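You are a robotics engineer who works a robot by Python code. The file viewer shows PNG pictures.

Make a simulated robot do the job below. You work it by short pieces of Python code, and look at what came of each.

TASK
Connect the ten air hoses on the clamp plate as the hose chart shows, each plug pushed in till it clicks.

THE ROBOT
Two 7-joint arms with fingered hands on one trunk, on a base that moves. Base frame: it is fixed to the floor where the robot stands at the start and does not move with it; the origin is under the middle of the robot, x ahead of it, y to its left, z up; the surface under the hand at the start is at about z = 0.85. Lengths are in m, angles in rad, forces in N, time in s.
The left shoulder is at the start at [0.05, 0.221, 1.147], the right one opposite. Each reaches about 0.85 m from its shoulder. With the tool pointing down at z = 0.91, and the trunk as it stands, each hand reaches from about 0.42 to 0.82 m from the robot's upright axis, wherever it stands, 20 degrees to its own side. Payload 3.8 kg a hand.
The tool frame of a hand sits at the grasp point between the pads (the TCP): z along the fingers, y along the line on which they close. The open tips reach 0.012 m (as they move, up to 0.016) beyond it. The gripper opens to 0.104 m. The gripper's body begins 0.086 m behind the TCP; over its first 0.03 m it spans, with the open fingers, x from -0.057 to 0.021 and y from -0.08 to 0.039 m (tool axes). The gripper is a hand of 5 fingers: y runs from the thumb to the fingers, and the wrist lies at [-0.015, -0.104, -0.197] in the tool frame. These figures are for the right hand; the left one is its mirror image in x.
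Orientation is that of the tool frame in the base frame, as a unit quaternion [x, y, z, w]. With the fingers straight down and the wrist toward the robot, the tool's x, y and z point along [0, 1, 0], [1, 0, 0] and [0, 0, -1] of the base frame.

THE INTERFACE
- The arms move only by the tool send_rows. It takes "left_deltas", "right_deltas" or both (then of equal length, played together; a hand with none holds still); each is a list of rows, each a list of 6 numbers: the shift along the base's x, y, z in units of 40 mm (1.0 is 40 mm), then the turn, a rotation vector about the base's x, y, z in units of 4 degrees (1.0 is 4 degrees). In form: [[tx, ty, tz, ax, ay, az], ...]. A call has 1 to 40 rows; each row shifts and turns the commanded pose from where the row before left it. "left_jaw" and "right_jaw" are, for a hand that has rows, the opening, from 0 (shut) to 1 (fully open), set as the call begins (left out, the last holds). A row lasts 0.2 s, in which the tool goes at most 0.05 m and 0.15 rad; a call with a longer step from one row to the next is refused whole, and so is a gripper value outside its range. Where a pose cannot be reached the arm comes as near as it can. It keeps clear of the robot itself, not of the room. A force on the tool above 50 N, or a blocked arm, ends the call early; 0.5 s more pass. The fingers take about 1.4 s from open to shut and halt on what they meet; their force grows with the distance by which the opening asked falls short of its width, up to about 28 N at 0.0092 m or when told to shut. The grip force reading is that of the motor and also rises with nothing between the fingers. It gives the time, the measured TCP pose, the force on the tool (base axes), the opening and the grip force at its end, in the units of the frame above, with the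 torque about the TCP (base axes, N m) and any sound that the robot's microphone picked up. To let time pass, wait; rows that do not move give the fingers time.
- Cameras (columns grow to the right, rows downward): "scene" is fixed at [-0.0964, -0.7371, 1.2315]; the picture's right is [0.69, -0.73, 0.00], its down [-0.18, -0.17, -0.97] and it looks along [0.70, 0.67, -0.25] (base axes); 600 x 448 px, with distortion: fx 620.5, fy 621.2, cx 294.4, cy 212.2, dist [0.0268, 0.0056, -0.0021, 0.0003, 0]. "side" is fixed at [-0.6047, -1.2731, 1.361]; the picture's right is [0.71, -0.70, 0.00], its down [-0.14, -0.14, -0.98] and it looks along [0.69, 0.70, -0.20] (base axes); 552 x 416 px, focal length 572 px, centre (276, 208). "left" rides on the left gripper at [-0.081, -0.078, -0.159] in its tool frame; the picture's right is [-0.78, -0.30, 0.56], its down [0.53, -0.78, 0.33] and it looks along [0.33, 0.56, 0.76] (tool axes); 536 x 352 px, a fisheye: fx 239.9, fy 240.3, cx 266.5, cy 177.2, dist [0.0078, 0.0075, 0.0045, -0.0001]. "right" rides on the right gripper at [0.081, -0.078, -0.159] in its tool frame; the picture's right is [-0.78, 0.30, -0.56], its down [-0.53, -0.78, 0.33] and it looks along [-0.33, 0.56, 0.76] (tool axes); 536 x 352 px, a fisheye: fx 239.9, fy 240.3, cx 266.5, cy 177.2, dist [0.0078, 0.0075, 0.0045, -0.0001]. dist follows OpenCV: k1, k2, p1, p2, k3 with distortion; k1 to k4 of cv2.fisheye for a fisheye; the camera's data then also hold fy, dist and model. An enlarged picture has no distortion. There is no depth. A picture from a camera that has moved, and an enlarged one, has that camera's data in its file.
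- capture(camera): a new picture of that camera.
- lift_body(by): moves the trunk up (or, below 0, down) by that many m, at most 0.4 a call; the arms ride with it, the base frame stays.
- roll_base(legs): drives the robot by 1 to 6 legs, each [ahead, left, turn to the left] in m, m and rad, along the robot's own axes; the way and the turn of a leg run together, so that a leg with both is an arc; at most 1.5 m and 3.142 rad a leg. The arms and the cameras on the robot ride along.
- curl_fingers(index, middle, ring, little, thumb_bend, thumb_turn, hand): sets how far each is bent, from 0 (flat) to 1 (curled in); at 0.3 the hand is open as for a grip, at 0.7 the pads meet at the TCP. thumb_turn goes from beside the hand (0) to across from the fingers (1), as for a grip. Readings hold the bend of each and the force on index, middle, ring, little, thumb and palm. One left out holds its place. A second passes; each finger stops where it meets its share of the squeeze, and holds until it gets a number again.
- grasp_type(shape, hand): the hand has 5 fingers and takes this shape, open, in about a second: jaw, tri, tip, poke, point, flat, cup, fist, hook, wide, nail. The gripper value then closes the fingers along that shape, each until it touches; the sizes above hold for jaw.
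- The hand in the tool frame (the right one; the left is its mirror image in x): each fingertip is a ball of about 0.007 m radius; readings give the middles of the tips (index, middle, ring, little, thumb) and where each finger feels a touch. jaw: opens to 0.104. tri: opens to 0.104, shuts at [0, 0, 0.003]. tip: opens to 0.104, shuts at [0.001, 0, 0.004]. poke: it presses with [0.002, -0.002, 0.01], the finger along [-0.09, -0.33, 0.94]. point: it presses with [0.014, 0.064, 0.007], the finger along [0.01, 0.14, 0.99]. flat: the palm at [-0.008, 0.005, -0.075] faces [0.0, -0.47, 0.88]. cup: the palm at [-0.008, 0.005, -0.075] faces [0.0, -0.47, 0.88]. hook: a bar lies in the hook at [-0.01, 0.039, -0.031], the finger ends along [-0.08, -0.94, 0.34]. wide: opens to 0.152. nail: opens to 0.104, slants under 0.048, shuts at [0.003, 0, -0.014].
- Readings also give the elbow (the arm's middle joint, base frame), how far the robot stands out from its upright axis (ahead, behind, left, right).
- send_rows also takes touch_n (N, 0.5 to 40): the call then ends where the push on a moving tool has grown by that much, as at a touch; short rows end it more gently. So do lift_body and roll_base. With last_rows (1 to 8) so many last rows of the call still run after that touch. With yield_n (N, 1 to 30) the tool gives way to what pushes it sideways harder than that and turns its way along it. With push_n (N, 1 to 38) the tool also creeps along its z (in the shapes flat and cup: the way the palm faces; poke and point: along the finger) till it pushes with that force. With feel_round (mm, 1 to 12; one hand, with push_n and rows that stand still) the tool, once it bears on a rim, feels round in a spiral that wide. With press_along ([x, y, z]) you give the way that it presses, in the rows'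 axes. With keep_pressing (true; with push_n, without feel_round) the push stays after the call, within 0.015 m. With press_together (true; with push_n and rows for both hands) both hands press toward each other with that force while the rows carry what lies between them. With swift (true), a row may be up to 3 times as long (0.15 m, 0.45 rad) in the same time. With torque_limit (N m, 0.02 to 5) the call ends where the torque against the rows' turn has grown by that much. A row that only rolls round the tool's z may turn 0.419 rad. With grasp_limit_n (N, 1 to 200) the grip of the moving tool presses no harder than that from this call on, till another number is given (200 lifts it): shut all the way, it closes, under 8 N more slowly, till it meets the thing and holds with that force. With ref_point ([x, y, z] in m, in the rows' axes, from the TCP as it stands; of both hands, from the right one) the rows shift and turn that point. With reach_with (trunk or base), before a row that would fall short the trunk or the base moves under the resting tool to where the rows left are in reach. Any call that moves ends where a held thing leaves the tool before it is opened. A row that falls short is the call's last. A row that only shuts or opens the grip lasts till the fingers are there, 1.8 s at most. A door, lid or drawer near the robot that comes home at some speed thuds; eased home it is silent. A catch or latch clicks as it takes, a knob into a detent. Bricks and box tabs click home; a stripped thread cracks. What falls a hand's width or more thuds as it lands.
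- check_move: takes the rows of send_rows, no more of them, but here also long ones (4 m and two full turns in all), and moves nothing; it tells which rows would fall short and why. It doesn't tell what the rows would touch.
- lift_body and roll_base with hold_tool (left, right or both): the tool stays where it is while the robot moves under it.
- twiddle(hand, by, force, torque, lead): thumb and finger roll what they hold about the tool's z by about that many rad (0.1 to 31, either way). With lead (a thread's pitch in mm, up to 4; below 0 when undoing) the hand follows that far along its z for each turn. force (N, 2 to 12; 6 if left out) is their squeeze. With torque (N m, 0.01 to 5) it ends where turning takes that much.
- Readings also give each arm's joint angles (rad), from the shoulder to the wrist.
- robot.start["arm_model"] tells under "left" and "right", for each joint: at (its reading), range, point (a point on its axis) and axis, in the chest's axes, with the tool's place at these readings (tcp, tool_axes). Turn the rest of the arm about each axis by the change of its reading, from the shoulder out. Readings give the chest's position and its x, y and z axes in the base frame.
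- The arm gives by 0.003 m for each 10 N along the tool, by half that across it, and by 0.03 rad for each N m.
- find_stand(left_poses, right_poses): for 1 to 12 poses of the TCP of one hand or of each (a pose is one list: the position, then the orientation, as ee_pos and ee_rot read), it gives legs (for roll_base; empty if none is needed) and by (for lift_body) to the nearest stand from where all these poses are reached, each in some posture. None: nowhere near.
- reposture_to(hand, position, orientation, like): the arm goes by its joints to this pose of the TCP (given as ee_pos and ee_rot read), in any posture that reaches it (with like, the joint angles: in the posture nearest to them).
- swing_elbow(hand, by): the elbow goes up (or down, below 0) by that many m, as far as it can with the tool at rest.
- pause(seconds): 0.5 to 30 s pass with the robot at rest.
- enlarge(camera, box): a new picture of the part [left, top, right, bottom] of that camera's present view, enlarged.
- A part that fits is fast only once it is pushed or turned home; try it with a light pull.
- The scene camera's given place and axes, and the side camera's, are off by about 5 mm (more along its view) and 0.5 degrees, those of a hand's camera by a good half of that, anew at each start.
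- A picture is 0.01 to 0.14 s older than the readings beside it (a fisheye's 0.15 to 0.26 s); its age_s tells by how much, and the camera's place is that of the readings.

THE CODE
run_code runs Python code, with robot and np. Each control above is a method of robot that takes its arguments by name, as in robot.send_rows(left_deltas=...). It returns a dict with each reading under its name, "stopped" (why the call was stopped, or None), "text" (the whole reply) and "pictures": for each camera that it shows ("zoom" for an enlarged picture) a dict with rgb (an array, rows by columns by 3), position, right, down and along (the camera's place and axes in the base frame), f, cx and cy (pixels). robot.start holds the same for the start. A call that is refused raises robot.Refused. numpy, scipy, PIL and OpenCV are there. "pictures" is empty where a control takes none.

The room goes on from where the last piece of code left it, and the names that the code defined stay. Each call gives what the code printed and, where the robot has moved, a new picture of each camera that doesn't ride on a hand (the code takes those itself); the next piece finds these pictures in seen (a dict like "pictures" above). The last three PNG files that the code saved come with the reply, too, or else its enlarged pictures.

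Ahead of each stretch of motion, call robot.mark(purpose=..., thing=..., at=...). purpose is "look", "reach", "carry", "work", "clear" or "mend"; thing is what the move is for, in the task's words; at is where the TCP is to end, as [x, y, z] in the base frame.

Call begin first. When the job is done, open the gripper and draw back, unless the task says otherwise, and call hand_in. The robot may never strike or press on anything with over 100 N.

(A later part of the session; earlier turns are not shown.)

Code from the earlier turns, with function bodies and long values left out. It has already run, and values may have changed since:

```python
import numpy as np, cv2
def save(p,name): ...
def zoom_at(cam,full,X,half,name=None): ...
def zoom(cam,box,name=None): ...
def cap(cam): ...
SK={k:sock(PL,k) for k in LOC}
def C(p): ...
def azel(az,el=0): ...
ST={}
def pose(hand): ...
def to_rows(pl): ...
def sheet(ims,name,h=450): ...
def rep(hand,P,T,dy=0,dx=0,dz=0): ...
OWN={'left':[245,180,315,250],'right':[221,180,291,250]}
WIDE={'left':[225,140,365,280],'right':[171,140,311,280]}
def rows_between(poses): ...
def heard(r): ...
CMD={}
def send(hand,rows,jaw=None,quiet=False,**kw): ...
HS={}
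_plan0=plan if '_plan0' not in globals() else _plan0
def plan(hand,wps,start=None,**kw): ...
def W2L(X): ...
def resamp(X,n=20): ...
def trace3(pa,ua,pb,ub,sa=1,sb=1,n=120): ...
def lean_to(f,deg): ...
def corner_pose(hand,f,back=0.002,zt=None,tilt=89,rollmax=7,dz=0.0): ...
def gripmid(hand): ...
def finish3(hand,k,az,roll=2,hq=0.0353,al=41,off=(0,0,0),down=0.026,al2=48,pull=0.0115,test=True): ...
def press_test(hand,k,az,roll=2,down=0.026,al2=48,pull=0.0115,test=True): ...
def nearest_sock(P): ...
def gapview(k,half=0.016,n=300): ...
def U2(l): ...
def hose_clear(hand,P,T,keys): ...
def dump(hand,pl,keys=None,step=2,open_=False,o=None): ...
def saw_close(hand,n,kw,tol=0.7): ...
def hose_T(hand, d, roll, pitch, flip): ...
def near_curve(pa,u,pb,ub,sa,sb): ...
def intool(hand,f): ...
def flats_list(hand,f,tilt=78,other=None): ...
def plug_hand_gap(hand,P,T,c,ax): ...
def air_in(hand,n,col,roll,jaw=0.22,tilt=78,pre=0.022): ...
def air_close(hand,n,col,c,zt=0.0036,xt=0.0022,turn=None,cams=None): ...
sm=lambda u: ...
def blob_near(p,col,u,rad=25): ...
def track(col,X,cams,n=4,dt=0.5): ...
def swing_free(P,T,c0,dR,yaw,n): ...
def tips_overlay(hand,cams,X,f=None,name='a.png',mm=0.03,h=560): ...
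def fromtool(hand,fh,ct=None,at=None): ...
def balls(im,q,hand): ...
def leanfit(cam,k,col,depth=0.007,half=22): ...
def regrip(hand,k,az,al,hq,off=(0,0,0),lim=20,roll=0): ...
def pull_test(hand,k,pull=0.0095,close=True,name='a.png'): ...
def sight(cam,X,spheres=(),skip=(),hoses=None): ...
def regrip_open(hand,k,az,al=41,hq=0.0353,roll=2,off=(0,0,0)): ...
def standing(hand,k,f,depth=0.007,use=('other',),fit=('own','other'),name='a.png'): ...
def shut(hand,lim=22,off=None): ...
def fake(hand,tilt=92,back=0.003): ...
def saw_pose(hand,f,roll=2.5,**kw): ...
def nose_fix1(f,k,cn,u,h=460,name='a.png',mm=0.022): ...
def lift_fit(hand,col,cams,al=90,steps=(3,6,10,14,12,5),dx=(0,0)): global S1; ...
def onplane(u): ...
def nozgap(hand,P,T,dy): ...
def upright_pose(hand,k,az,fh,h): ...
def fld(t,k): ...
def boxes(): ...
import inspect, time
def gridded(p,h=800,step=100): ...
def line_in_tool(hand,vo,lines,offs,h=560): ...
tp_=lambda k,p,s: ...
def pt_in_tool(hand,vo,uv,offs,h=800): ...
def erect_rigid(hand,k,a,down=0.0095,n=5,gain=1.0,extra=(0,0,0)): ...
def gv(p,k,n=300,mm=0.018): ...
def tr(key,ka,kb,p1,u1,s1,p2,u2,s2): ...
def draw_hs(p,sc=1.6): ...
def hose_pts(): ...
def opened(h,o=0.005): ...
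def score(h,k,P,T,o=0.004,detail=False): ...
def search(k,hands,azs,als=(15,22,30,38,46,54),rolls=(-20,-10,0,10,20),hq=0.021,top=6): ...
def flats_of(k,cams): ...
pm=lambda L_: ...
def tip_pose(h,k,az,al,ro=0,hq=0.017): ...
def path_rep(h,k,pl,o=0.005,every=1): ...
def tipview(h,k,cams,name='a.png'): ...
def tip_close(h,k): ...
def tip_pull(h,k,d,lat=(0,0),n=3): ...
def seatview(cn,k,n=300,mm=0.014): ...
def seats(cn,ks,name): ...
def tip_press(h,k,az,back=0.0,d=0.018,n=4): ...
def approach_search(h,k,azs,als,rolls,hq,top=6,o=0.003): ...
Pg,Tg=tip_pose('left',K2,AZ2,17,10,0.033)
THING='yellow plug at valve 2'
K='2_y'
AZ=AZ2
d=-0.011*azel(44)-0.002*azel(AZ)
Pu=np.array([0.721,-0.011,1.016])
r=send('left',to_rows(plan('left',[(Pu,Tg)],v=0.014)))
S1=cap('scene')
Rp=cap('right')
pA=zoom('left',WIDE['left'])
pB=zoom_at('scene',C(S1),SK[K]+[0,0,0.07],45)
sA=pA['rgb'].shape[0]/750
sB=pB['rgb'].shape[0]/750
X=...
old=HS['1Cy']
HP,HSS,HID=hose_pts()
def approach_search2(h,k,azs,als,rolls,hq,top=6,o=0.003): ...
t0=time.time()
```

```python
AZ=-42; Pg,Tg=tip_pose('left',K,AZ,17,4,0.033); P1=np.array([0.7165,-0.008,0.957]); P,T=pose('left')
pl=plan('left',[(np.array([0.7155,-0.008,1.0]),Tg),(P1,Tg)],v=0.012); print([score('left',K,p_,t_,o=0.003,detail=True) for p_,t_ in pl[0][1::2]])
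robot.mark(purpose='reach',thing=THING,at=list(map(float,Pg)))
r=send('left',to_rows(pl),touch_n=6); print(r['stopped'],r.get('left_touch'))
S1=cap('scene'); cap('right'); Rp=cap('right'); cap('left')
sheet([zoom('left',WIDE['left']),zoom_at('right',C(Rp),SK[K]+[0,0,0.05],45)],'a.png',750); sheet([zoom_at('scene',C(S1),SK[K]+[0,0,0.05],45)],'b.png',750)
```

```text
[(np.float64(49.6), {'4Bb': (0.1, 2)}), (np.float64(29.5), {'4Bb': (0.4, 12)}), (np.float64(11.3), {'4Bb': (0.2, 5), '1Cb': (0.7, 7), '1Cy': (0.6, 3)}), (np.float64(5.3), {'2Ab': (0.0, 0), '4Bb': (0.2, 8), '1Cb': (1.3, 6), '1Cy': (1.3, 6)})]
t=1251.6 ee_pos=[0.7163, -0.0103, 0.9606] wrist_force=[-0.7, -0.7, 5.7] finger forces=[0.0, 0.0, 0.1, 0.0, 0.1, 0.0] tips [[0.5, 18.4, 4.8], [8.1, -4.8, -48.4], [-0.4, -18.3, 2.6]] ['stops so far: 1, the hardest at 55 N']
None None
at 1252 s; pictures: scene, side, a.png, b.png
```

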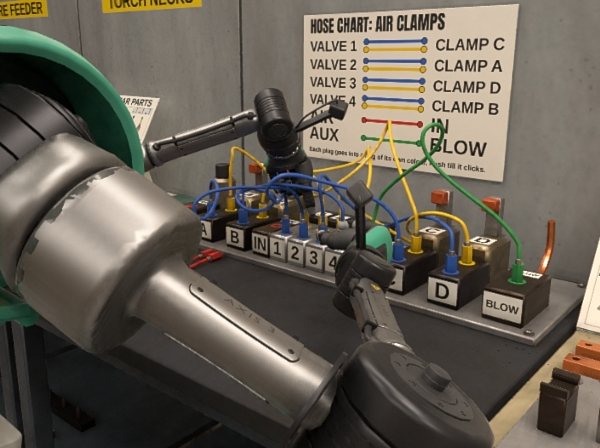

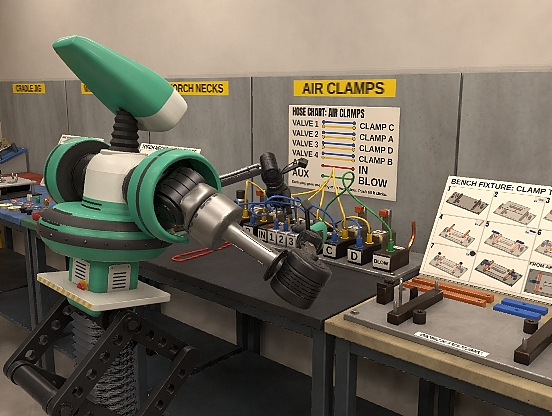

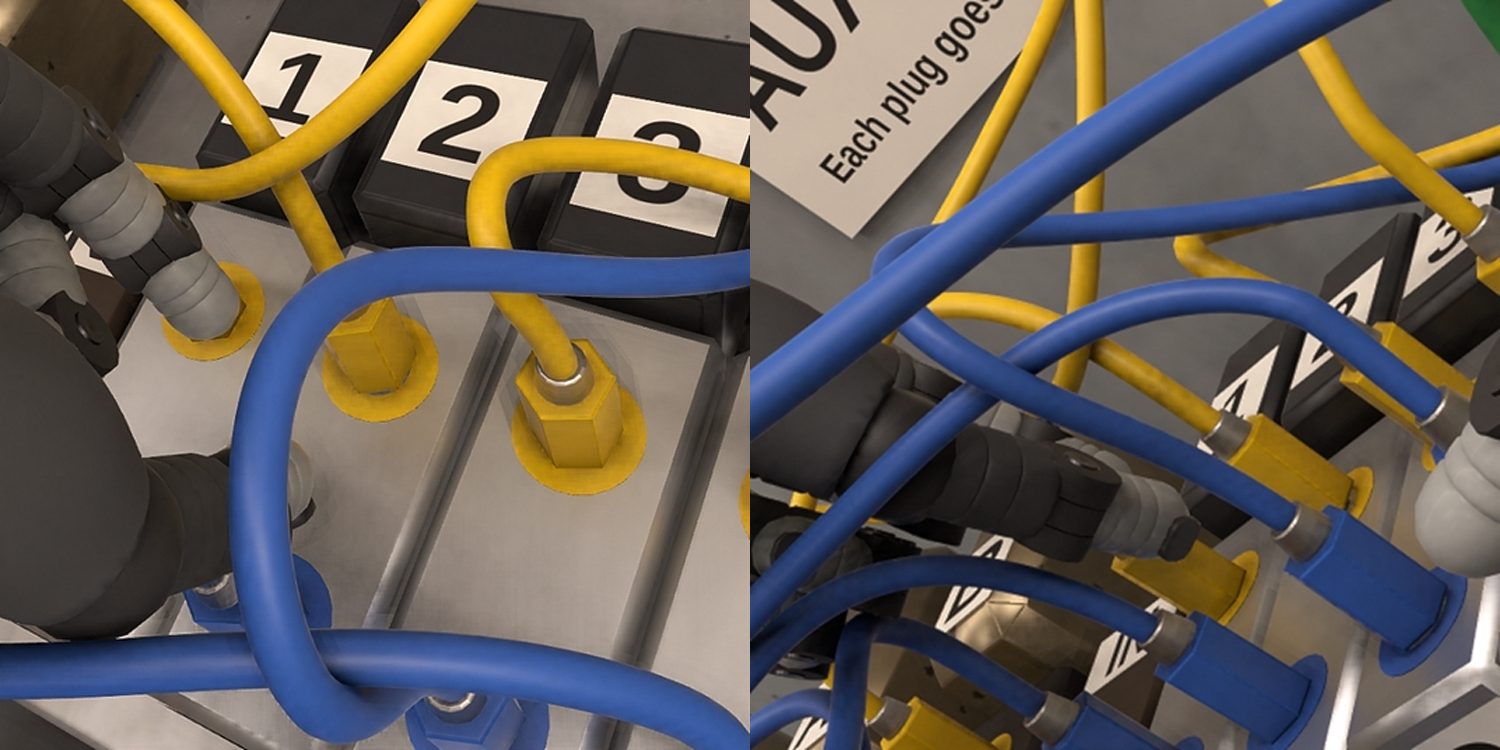

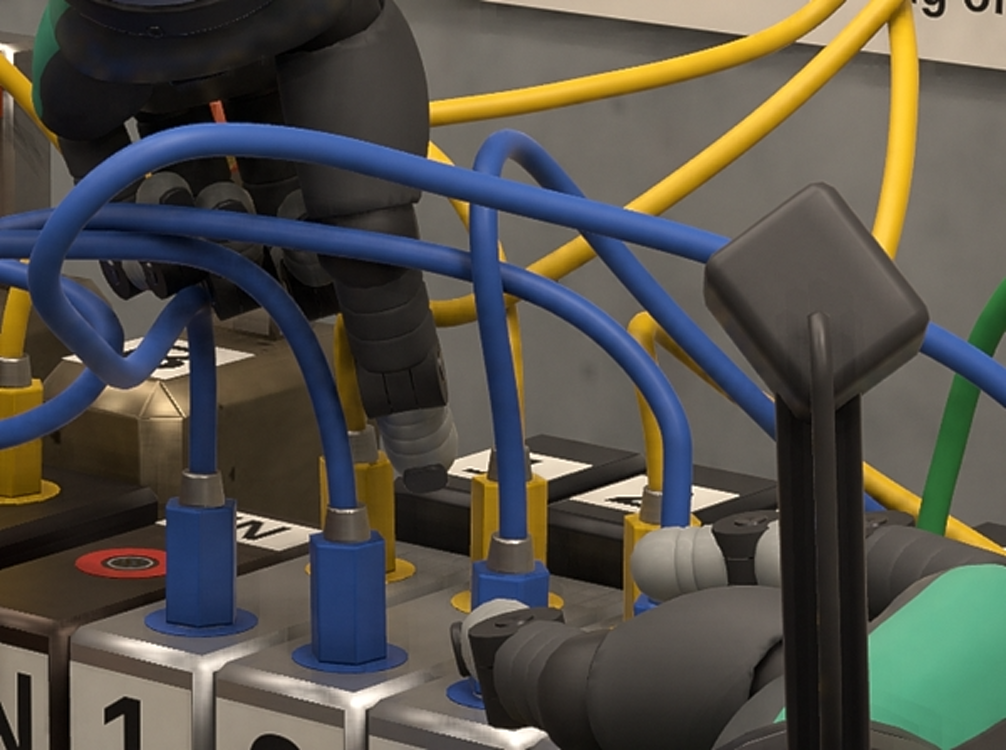

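```python
P,T=pose('left'); pl=plan('left',[(Pg+[-0.008,0.002,0.004],Tg),(Pg,Tg)],v=0.008); print([score('left',K,p_,t_,o=0.004,detail=True)[0] for p_,t_ in pl[0]],np.round(Pg,4))
r=send('left',to_rows(pl)); print(r['stopped'],r.get('left_touch'))
S1=cap('scene'); cap('right'); Rp=cap('right'); cap('left'); tipview('left',K,('scene','right'))
```

```text
[np.float64(6.1), np.float64(9.9), np.float64(11.0), np.float64(13.7), np.float64(13.3), np.float64(11.8)] [ 0.7426 -0.0136  0.9481]
t=1253.4 ee_pos=[0.7385, -0.014, 0.953] wrist_force=[-7.6, 1.0, 6.1] finger forces=[0.0, 0.0, 0.0, 0.0, 0.0, 0.1] tips [[0.8, 17.0, 3.8], [8.1, -4.8, -48.4], [-0.4, -18.3, 2.6]] ['stops so far: 1, the hardest at 55 N']
None None
plug - pinch middle (tool mm): own camera [-4.7  7.7  2.3] map [-2.8  3.2  1.3] height 37.8
at 1254 s; pictures: scene, side, a.png
```

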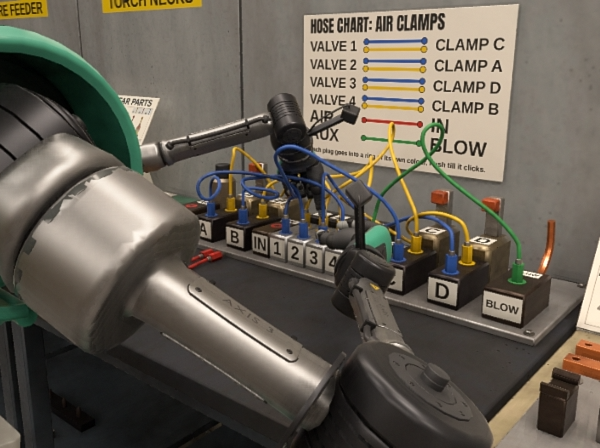

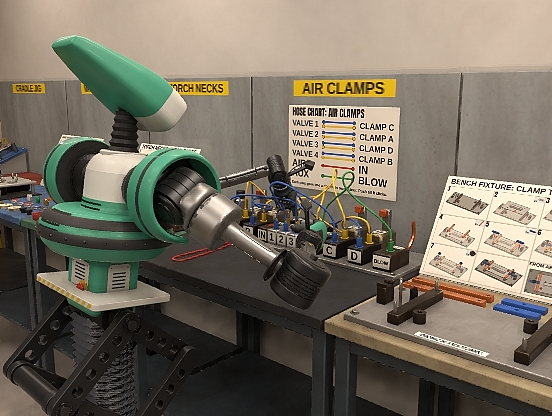

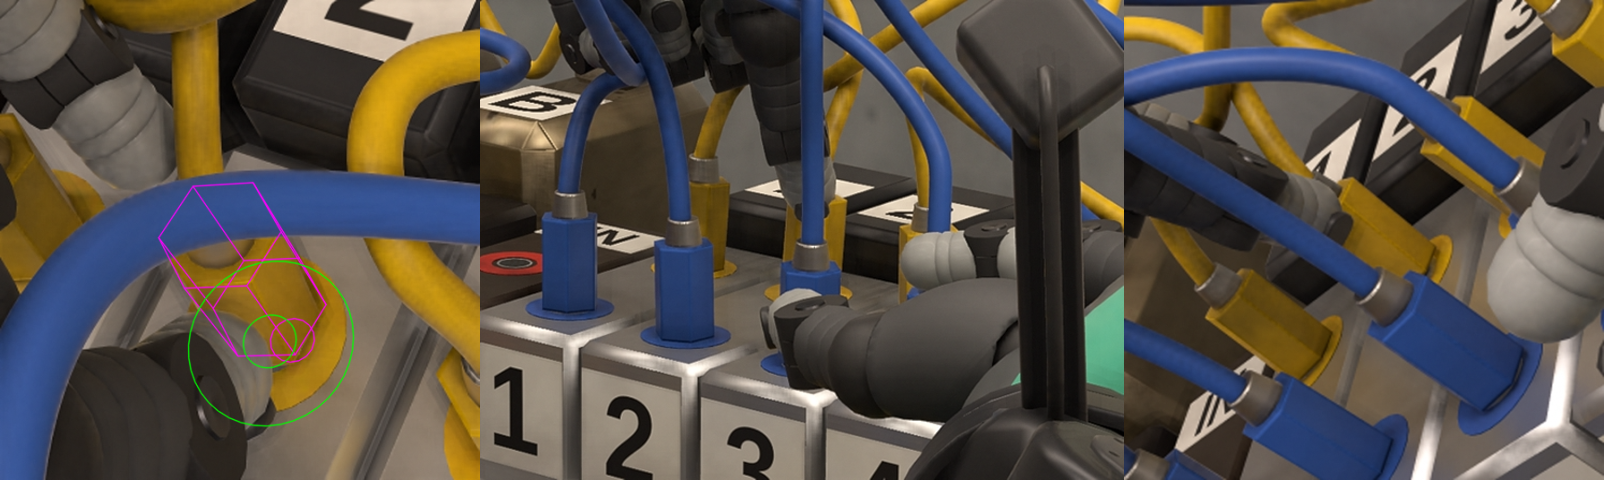

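```python
r=send('left',[[0.0026/0.04,-0.0002/0.04,-0.003/0.04,0,0,0]]*2); print(r['stopped'],r.get('left_touch'))
S1=cap('scene'); cap('right'); Rp=cap('right'); cap('left'); P,T=pose('left'); tp=np.array(ST['left_fingertips']); mid=(tp[0]+tp[4])/2; W=P+T@mid
print('pinch middle - socket',np.round(1000*(W-SK[K]),1))
vo=tips_overlay('left',('left','right','scene'),SK[K]+[0,0,0.032],name='a.png')
```

```text
t=1254.4 ee_pos=[0.7449, -0.0136, 0.9488] wrist_force=[-9.5, 0.7, 8.0] finger forces=[0.1, 0.0, 0.0, 0.0, 0.0, 0.0] tips [[0.3, 17.3, 4.4], [8.1, -4.8, -48.4], [-0.4, -18.3, 2.6]] ['stops so far: 1, the hardest at 55 N']
None None
pinch middle - socket [ 2.3 -0.  33.8]
at 1255 s; pictures: scene, side, a.png
```

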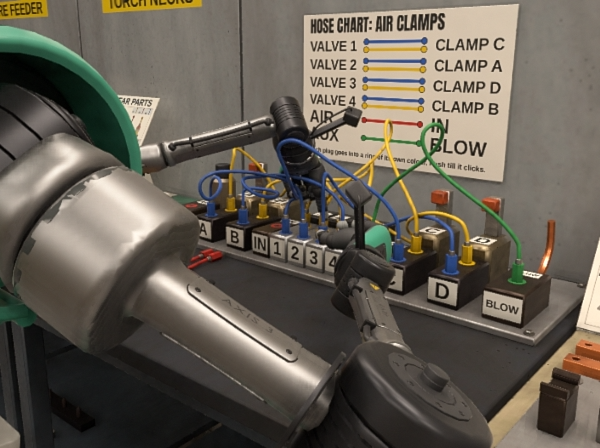

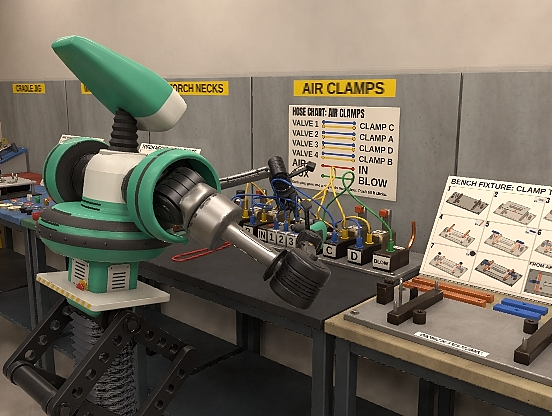

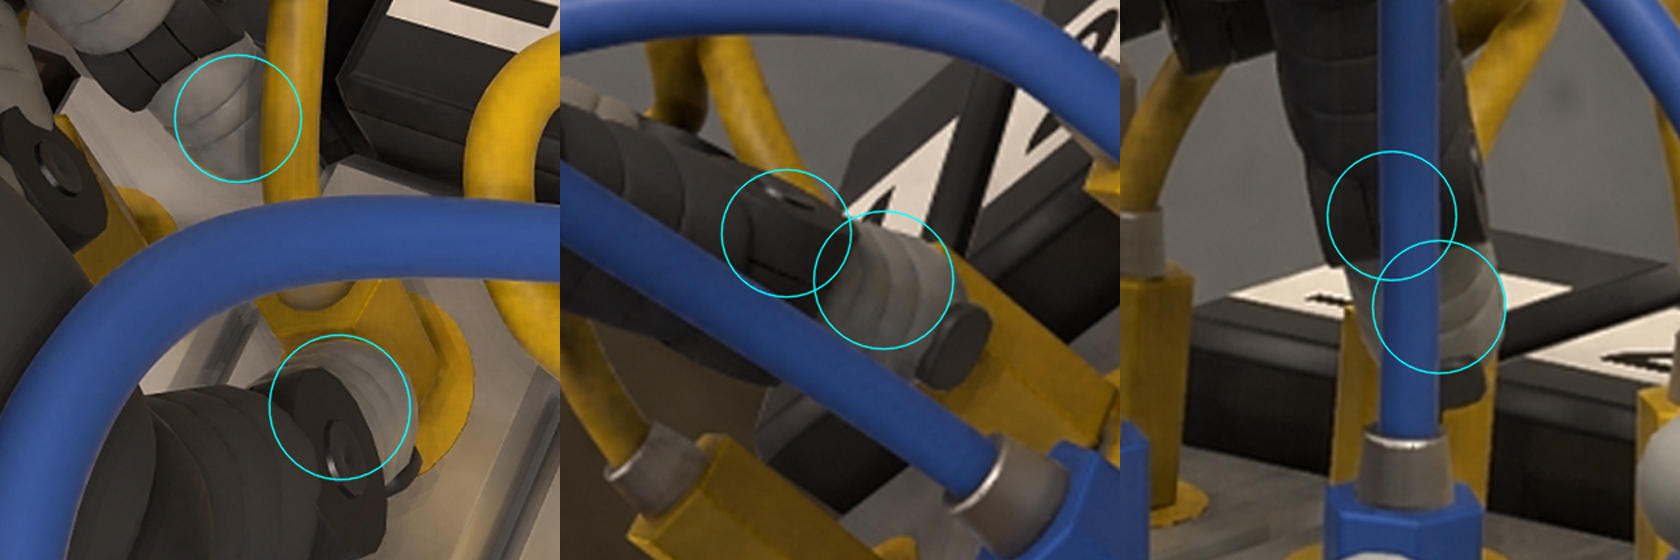

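```python
r=tip_close('left',K)
if ST['left_finger forces'][4]>12:
    z0=pose('left')[0][2]; r=send('left',[[0,0,-0.0045/0.04,0,0,0]]*4); print('sank %.1f'%(1000*(z0-pose('left')[0][2])),heard(r),r.get('left_touch'),ST['left_ft_torque'])
S1=cap('scene'); cap('right'); Rp=cap('right'); sheet([seatview('right',K),seatview('right','1_y'),zoom('left',OWN['left'])],'a.png',450)
```

```text
t=1255.9 ee_pos=[0.7454, -0.0126, 0.9485] wrist_force=[-6.4, 2.4, 9.1] finger forces=[3.6, 0.1, 0.1, 0.0, 4.4, 0.0] tips [[-0.5, 7.7, 4.1], [7.9, -4.4, -50.5], [0.3, -11.6, 3.8]] ['stops so far: 1, the hardest at 55 N']
t=1256.4 ee_pos=[0.7453, -0.0126, 0.9489] wrist_force=[-7.8, 2.3, 9.1] finger forces=[4.5, 0.1, 0.0, 0.0, 5.0, 0.1] tips [[-0.5, 8.0, 4.5], [7.9, -4.4, -50.5], [0.3, -11.6, 3.8]] ['stops so far: 1, the hardest at 55 N']
[[-0.0006, 0.0028, 0.0051], None, None, None, [0.0007, -0.0085, 0.0077]] [-6.52, 3.13, 8.63]
at 1256 s; pictures: scene, side, a.png
```

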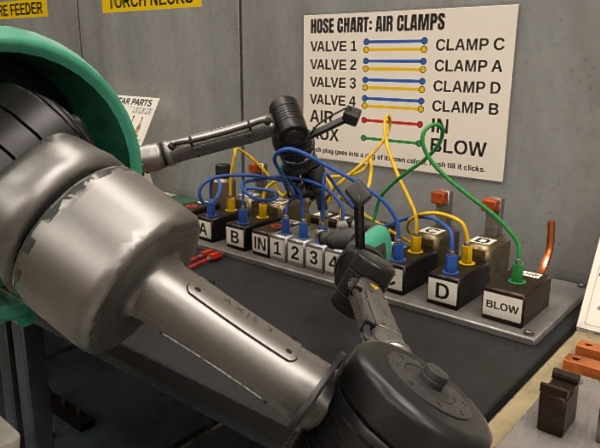

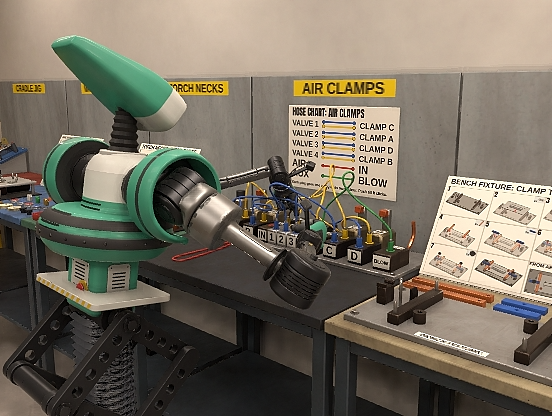

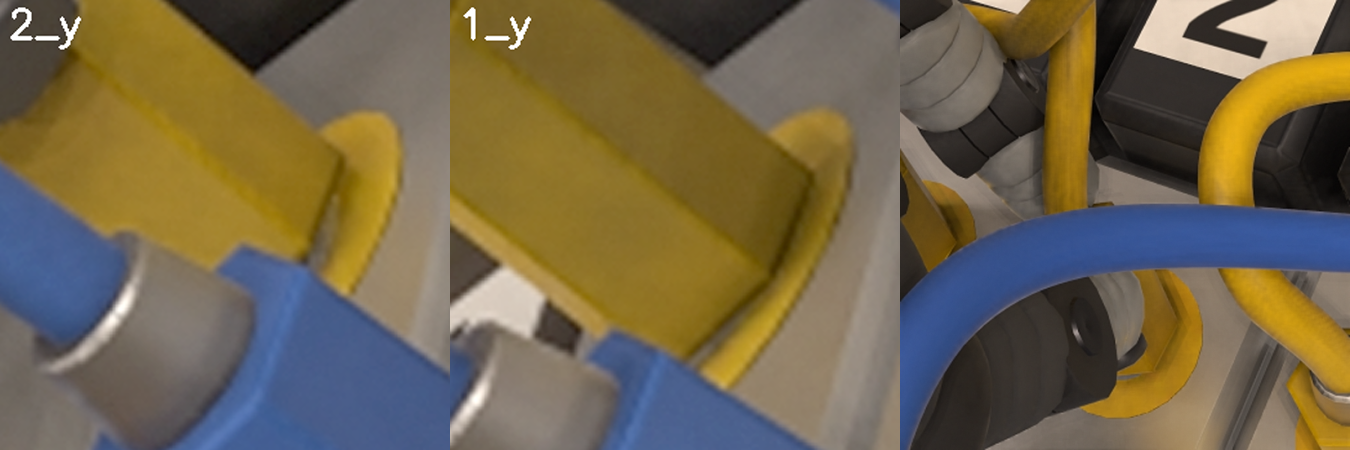

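```python
print(ST['left_grip_force'],ST['left_finger_gap'])
z0=pose('left')[0][2]; r=send('left',[[-0.0004/0.04,0,-0.0042/0.04,0,0,0]]*4); print('sank %.1f'%(1000*(z0-pose('left')[0][2])),heard(r),r.get('left_touch'),ST['left_ft_torque'])
S1=cap('scene'); cap('right'); Rp=cap('right'); sheet([seatview('right',K),seatview('right','1_y'),zoom('left',OWN['left'])],'a.png',450)
```

```text
6.3 0.0019
t=1257.8 ee_pos=[0.7439, -0.0165, 0.946] wrist_force=[-4.0, -0.7, 28.9] finger forces=[23.7, 0.0, 0.0, 0.1, 21.9, 0.0] tips [[-1.7, 8.7, 5.0], [7.6, -2.5, -53.8], [2.0, -8.3, 2.1]] ['stops so far: 1, the hardest at 55 N']
sank 2.9 [] [[-0.0008, 0.0065, 0.006], None, None, None, [0.0028, -0.0061, 0.0057]] [0.06, 0.02, 0.09]
at 1258 s; pictures: scene, side, a.png
```

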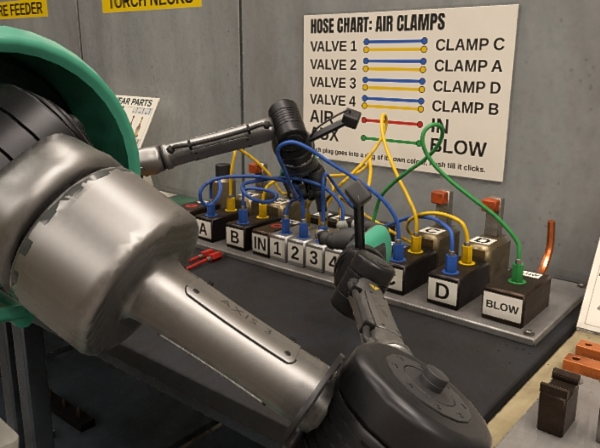

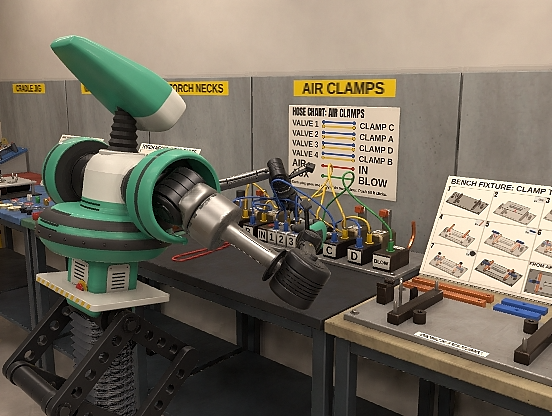

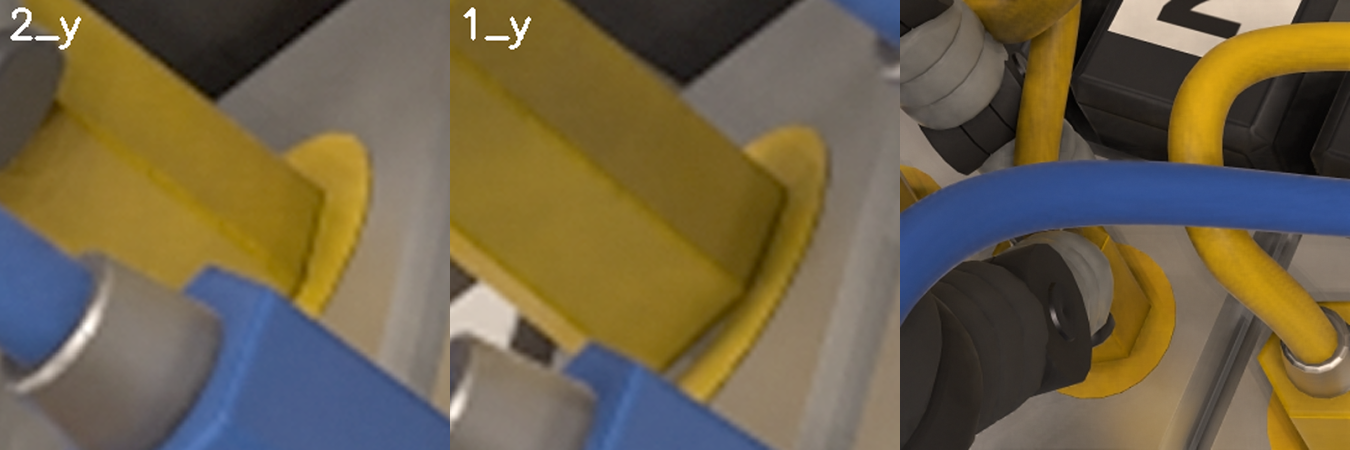

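```python
P,T=pose('left'); Pc,Tc=CMD['left']; P0=P+[0.002,0,0.0]
pl=_plan0('left',[(np.array([0.727,-0.010,0.962]),Tg),(np.array([0.719,-0.005,1.0]),Tg),(np.array([0.712,0.02,1.055]),Tg)],v=0.02,start=(P0,T))
robot.mark(purpose='clear',thing=THING,at=[0.712,0.02,1.055])
r=send('left',rows_between([(Pc,Tc),(P0,T),(P0,T)])+to_rows(pl),jaw=0.2); print(r['stopped'])
S1=cap('scene'); cap('right'); Rp=cap('right'); cap('left'); Lp=cap('left')
sheet([seatview('right','2_y'),seatview('right','1_y'),seatview('scene','1_y'),seatview('scene','1_b'),seatview('scene','2_b'),seatview('scene','B_b')],'a.png',300)
pS=zoom_at('scene',C(S1),np.array([0.68,0.05,0.98]),85); save(gridded(pS,900),'b.png'); sheet([Lp,Rp],'c.png',600)
```

```text
t=1261.5 ee_pos=[0.7131, 0.0199, 1.0557] wrist_force=[0.6, 0.0, -0.4] finger forces=[0.1, 0.1, 0.1, 0.1, 0.1, 0.0] tips [[0.3, 18.6, 3.4], [8.6, -2.7, -46.4], [0.4, -17.2, 3.2]] ['stops so far: 1, the hardest at 55 N']
None
at 1262 s; pictures: scene, side, a.png, b.png, c.png
```

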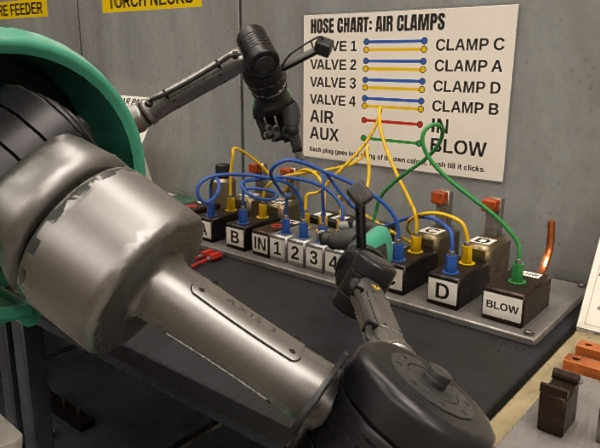

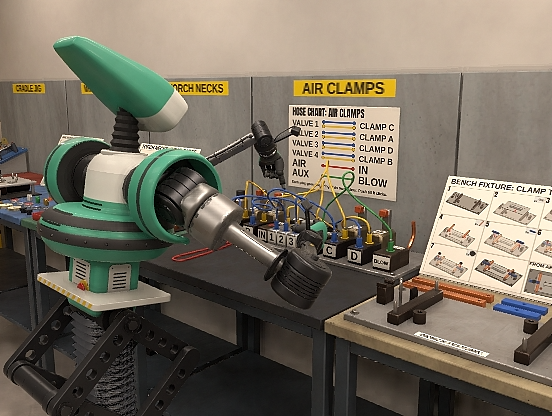

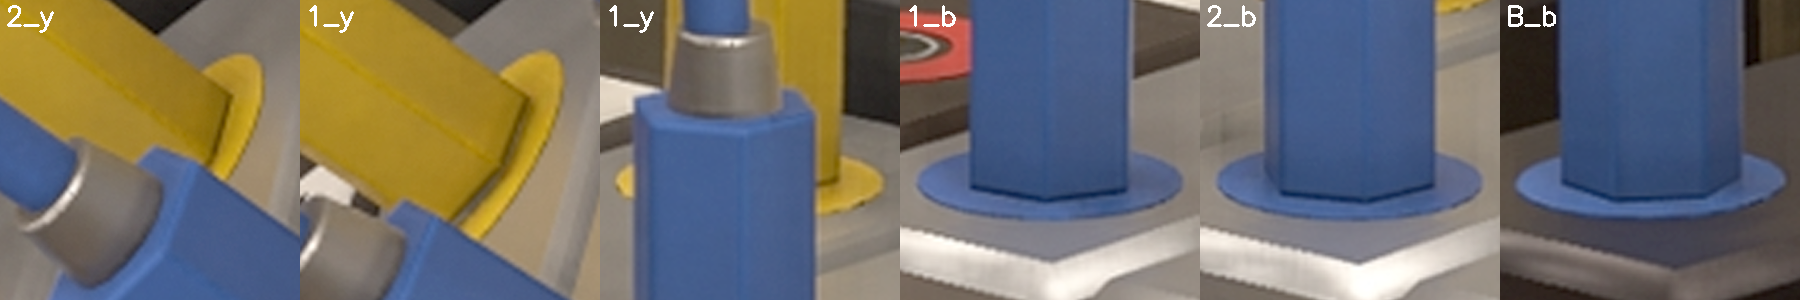

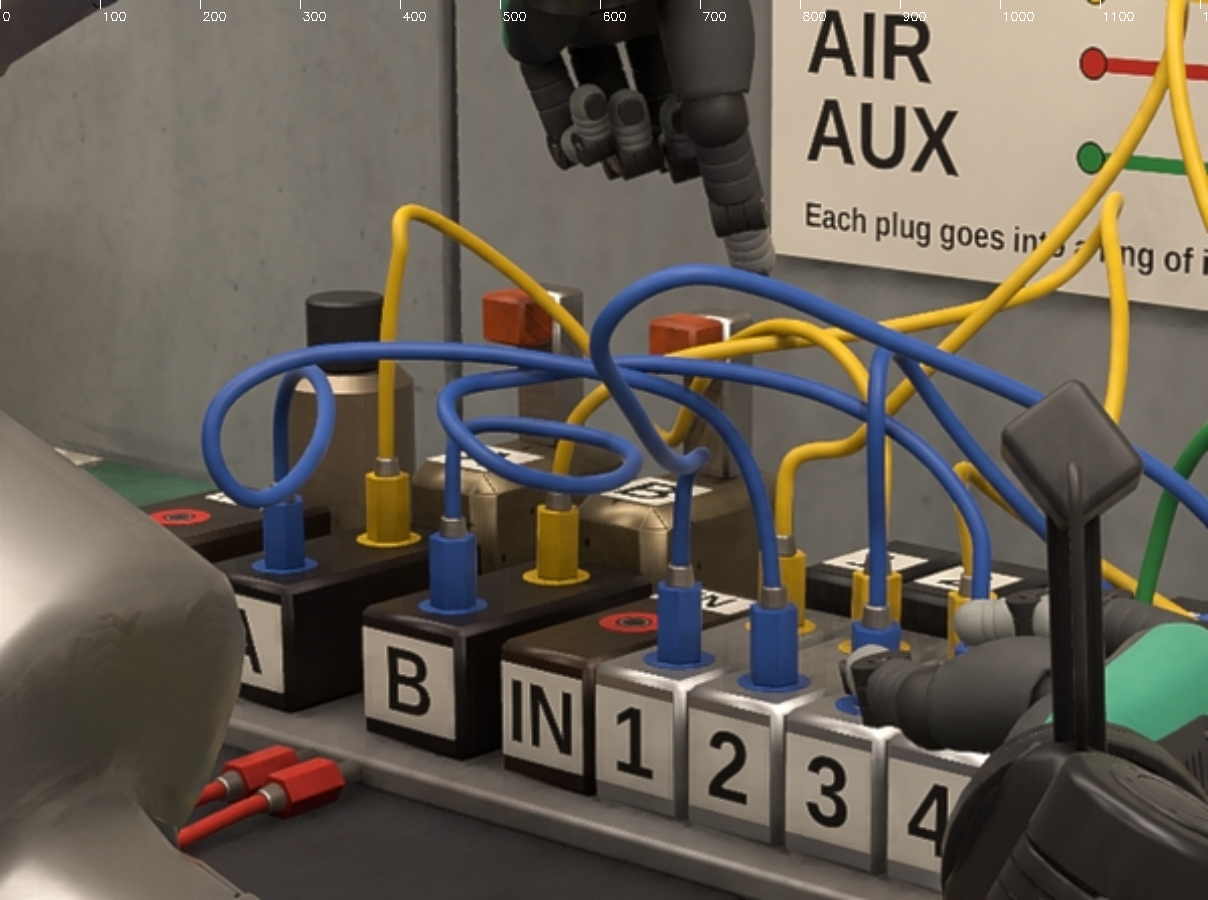

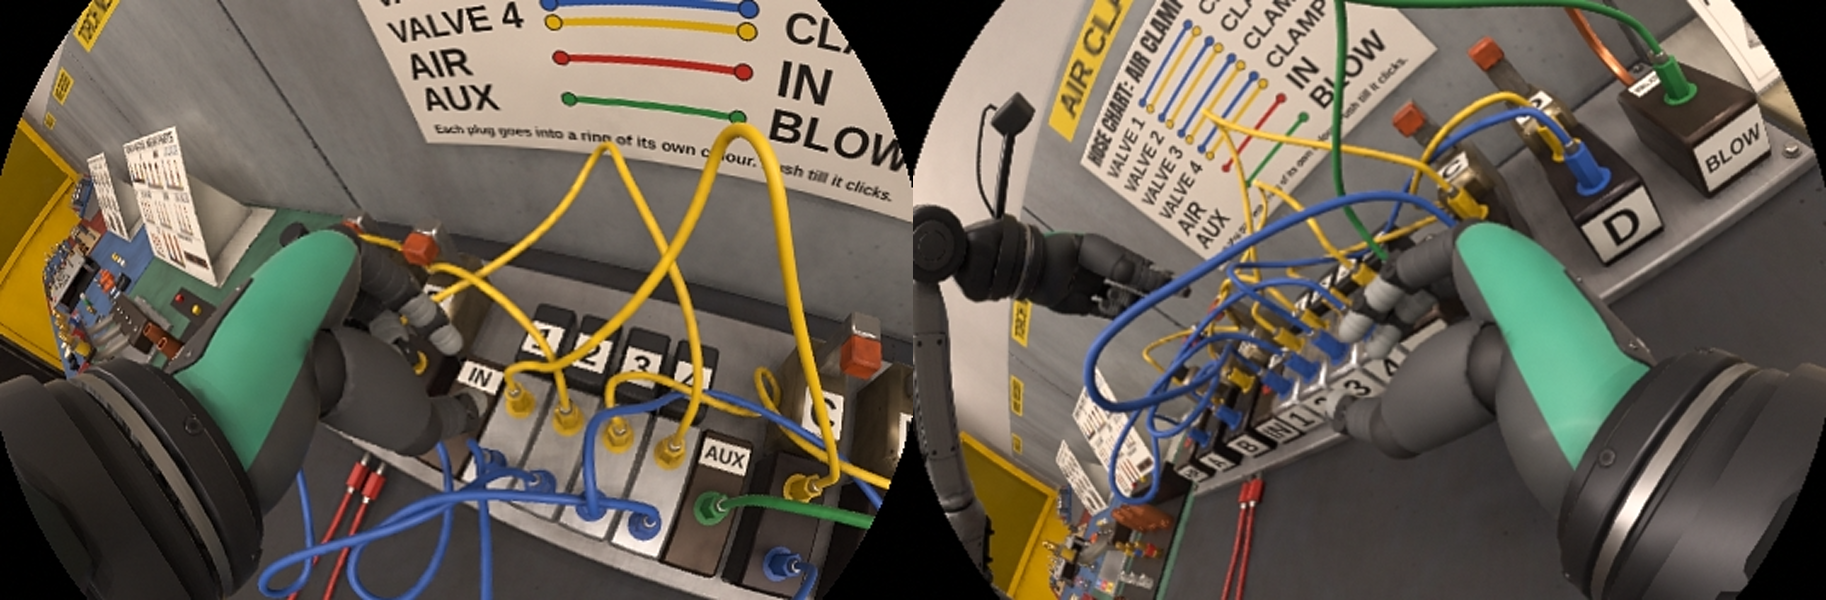

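```python
pR=zoom_at('right',C(Rp),np.array([0.65,0.02,1.0]),85); save(gridded(pR,1100),'a.png')
pL=zoom_at('left',C(Lp),np.array([0.72,0.03,0.97]),100); save(gridded(pL,1100),'b.png')
```

```text
at 1262 s; pictures: a.png, b.png
```

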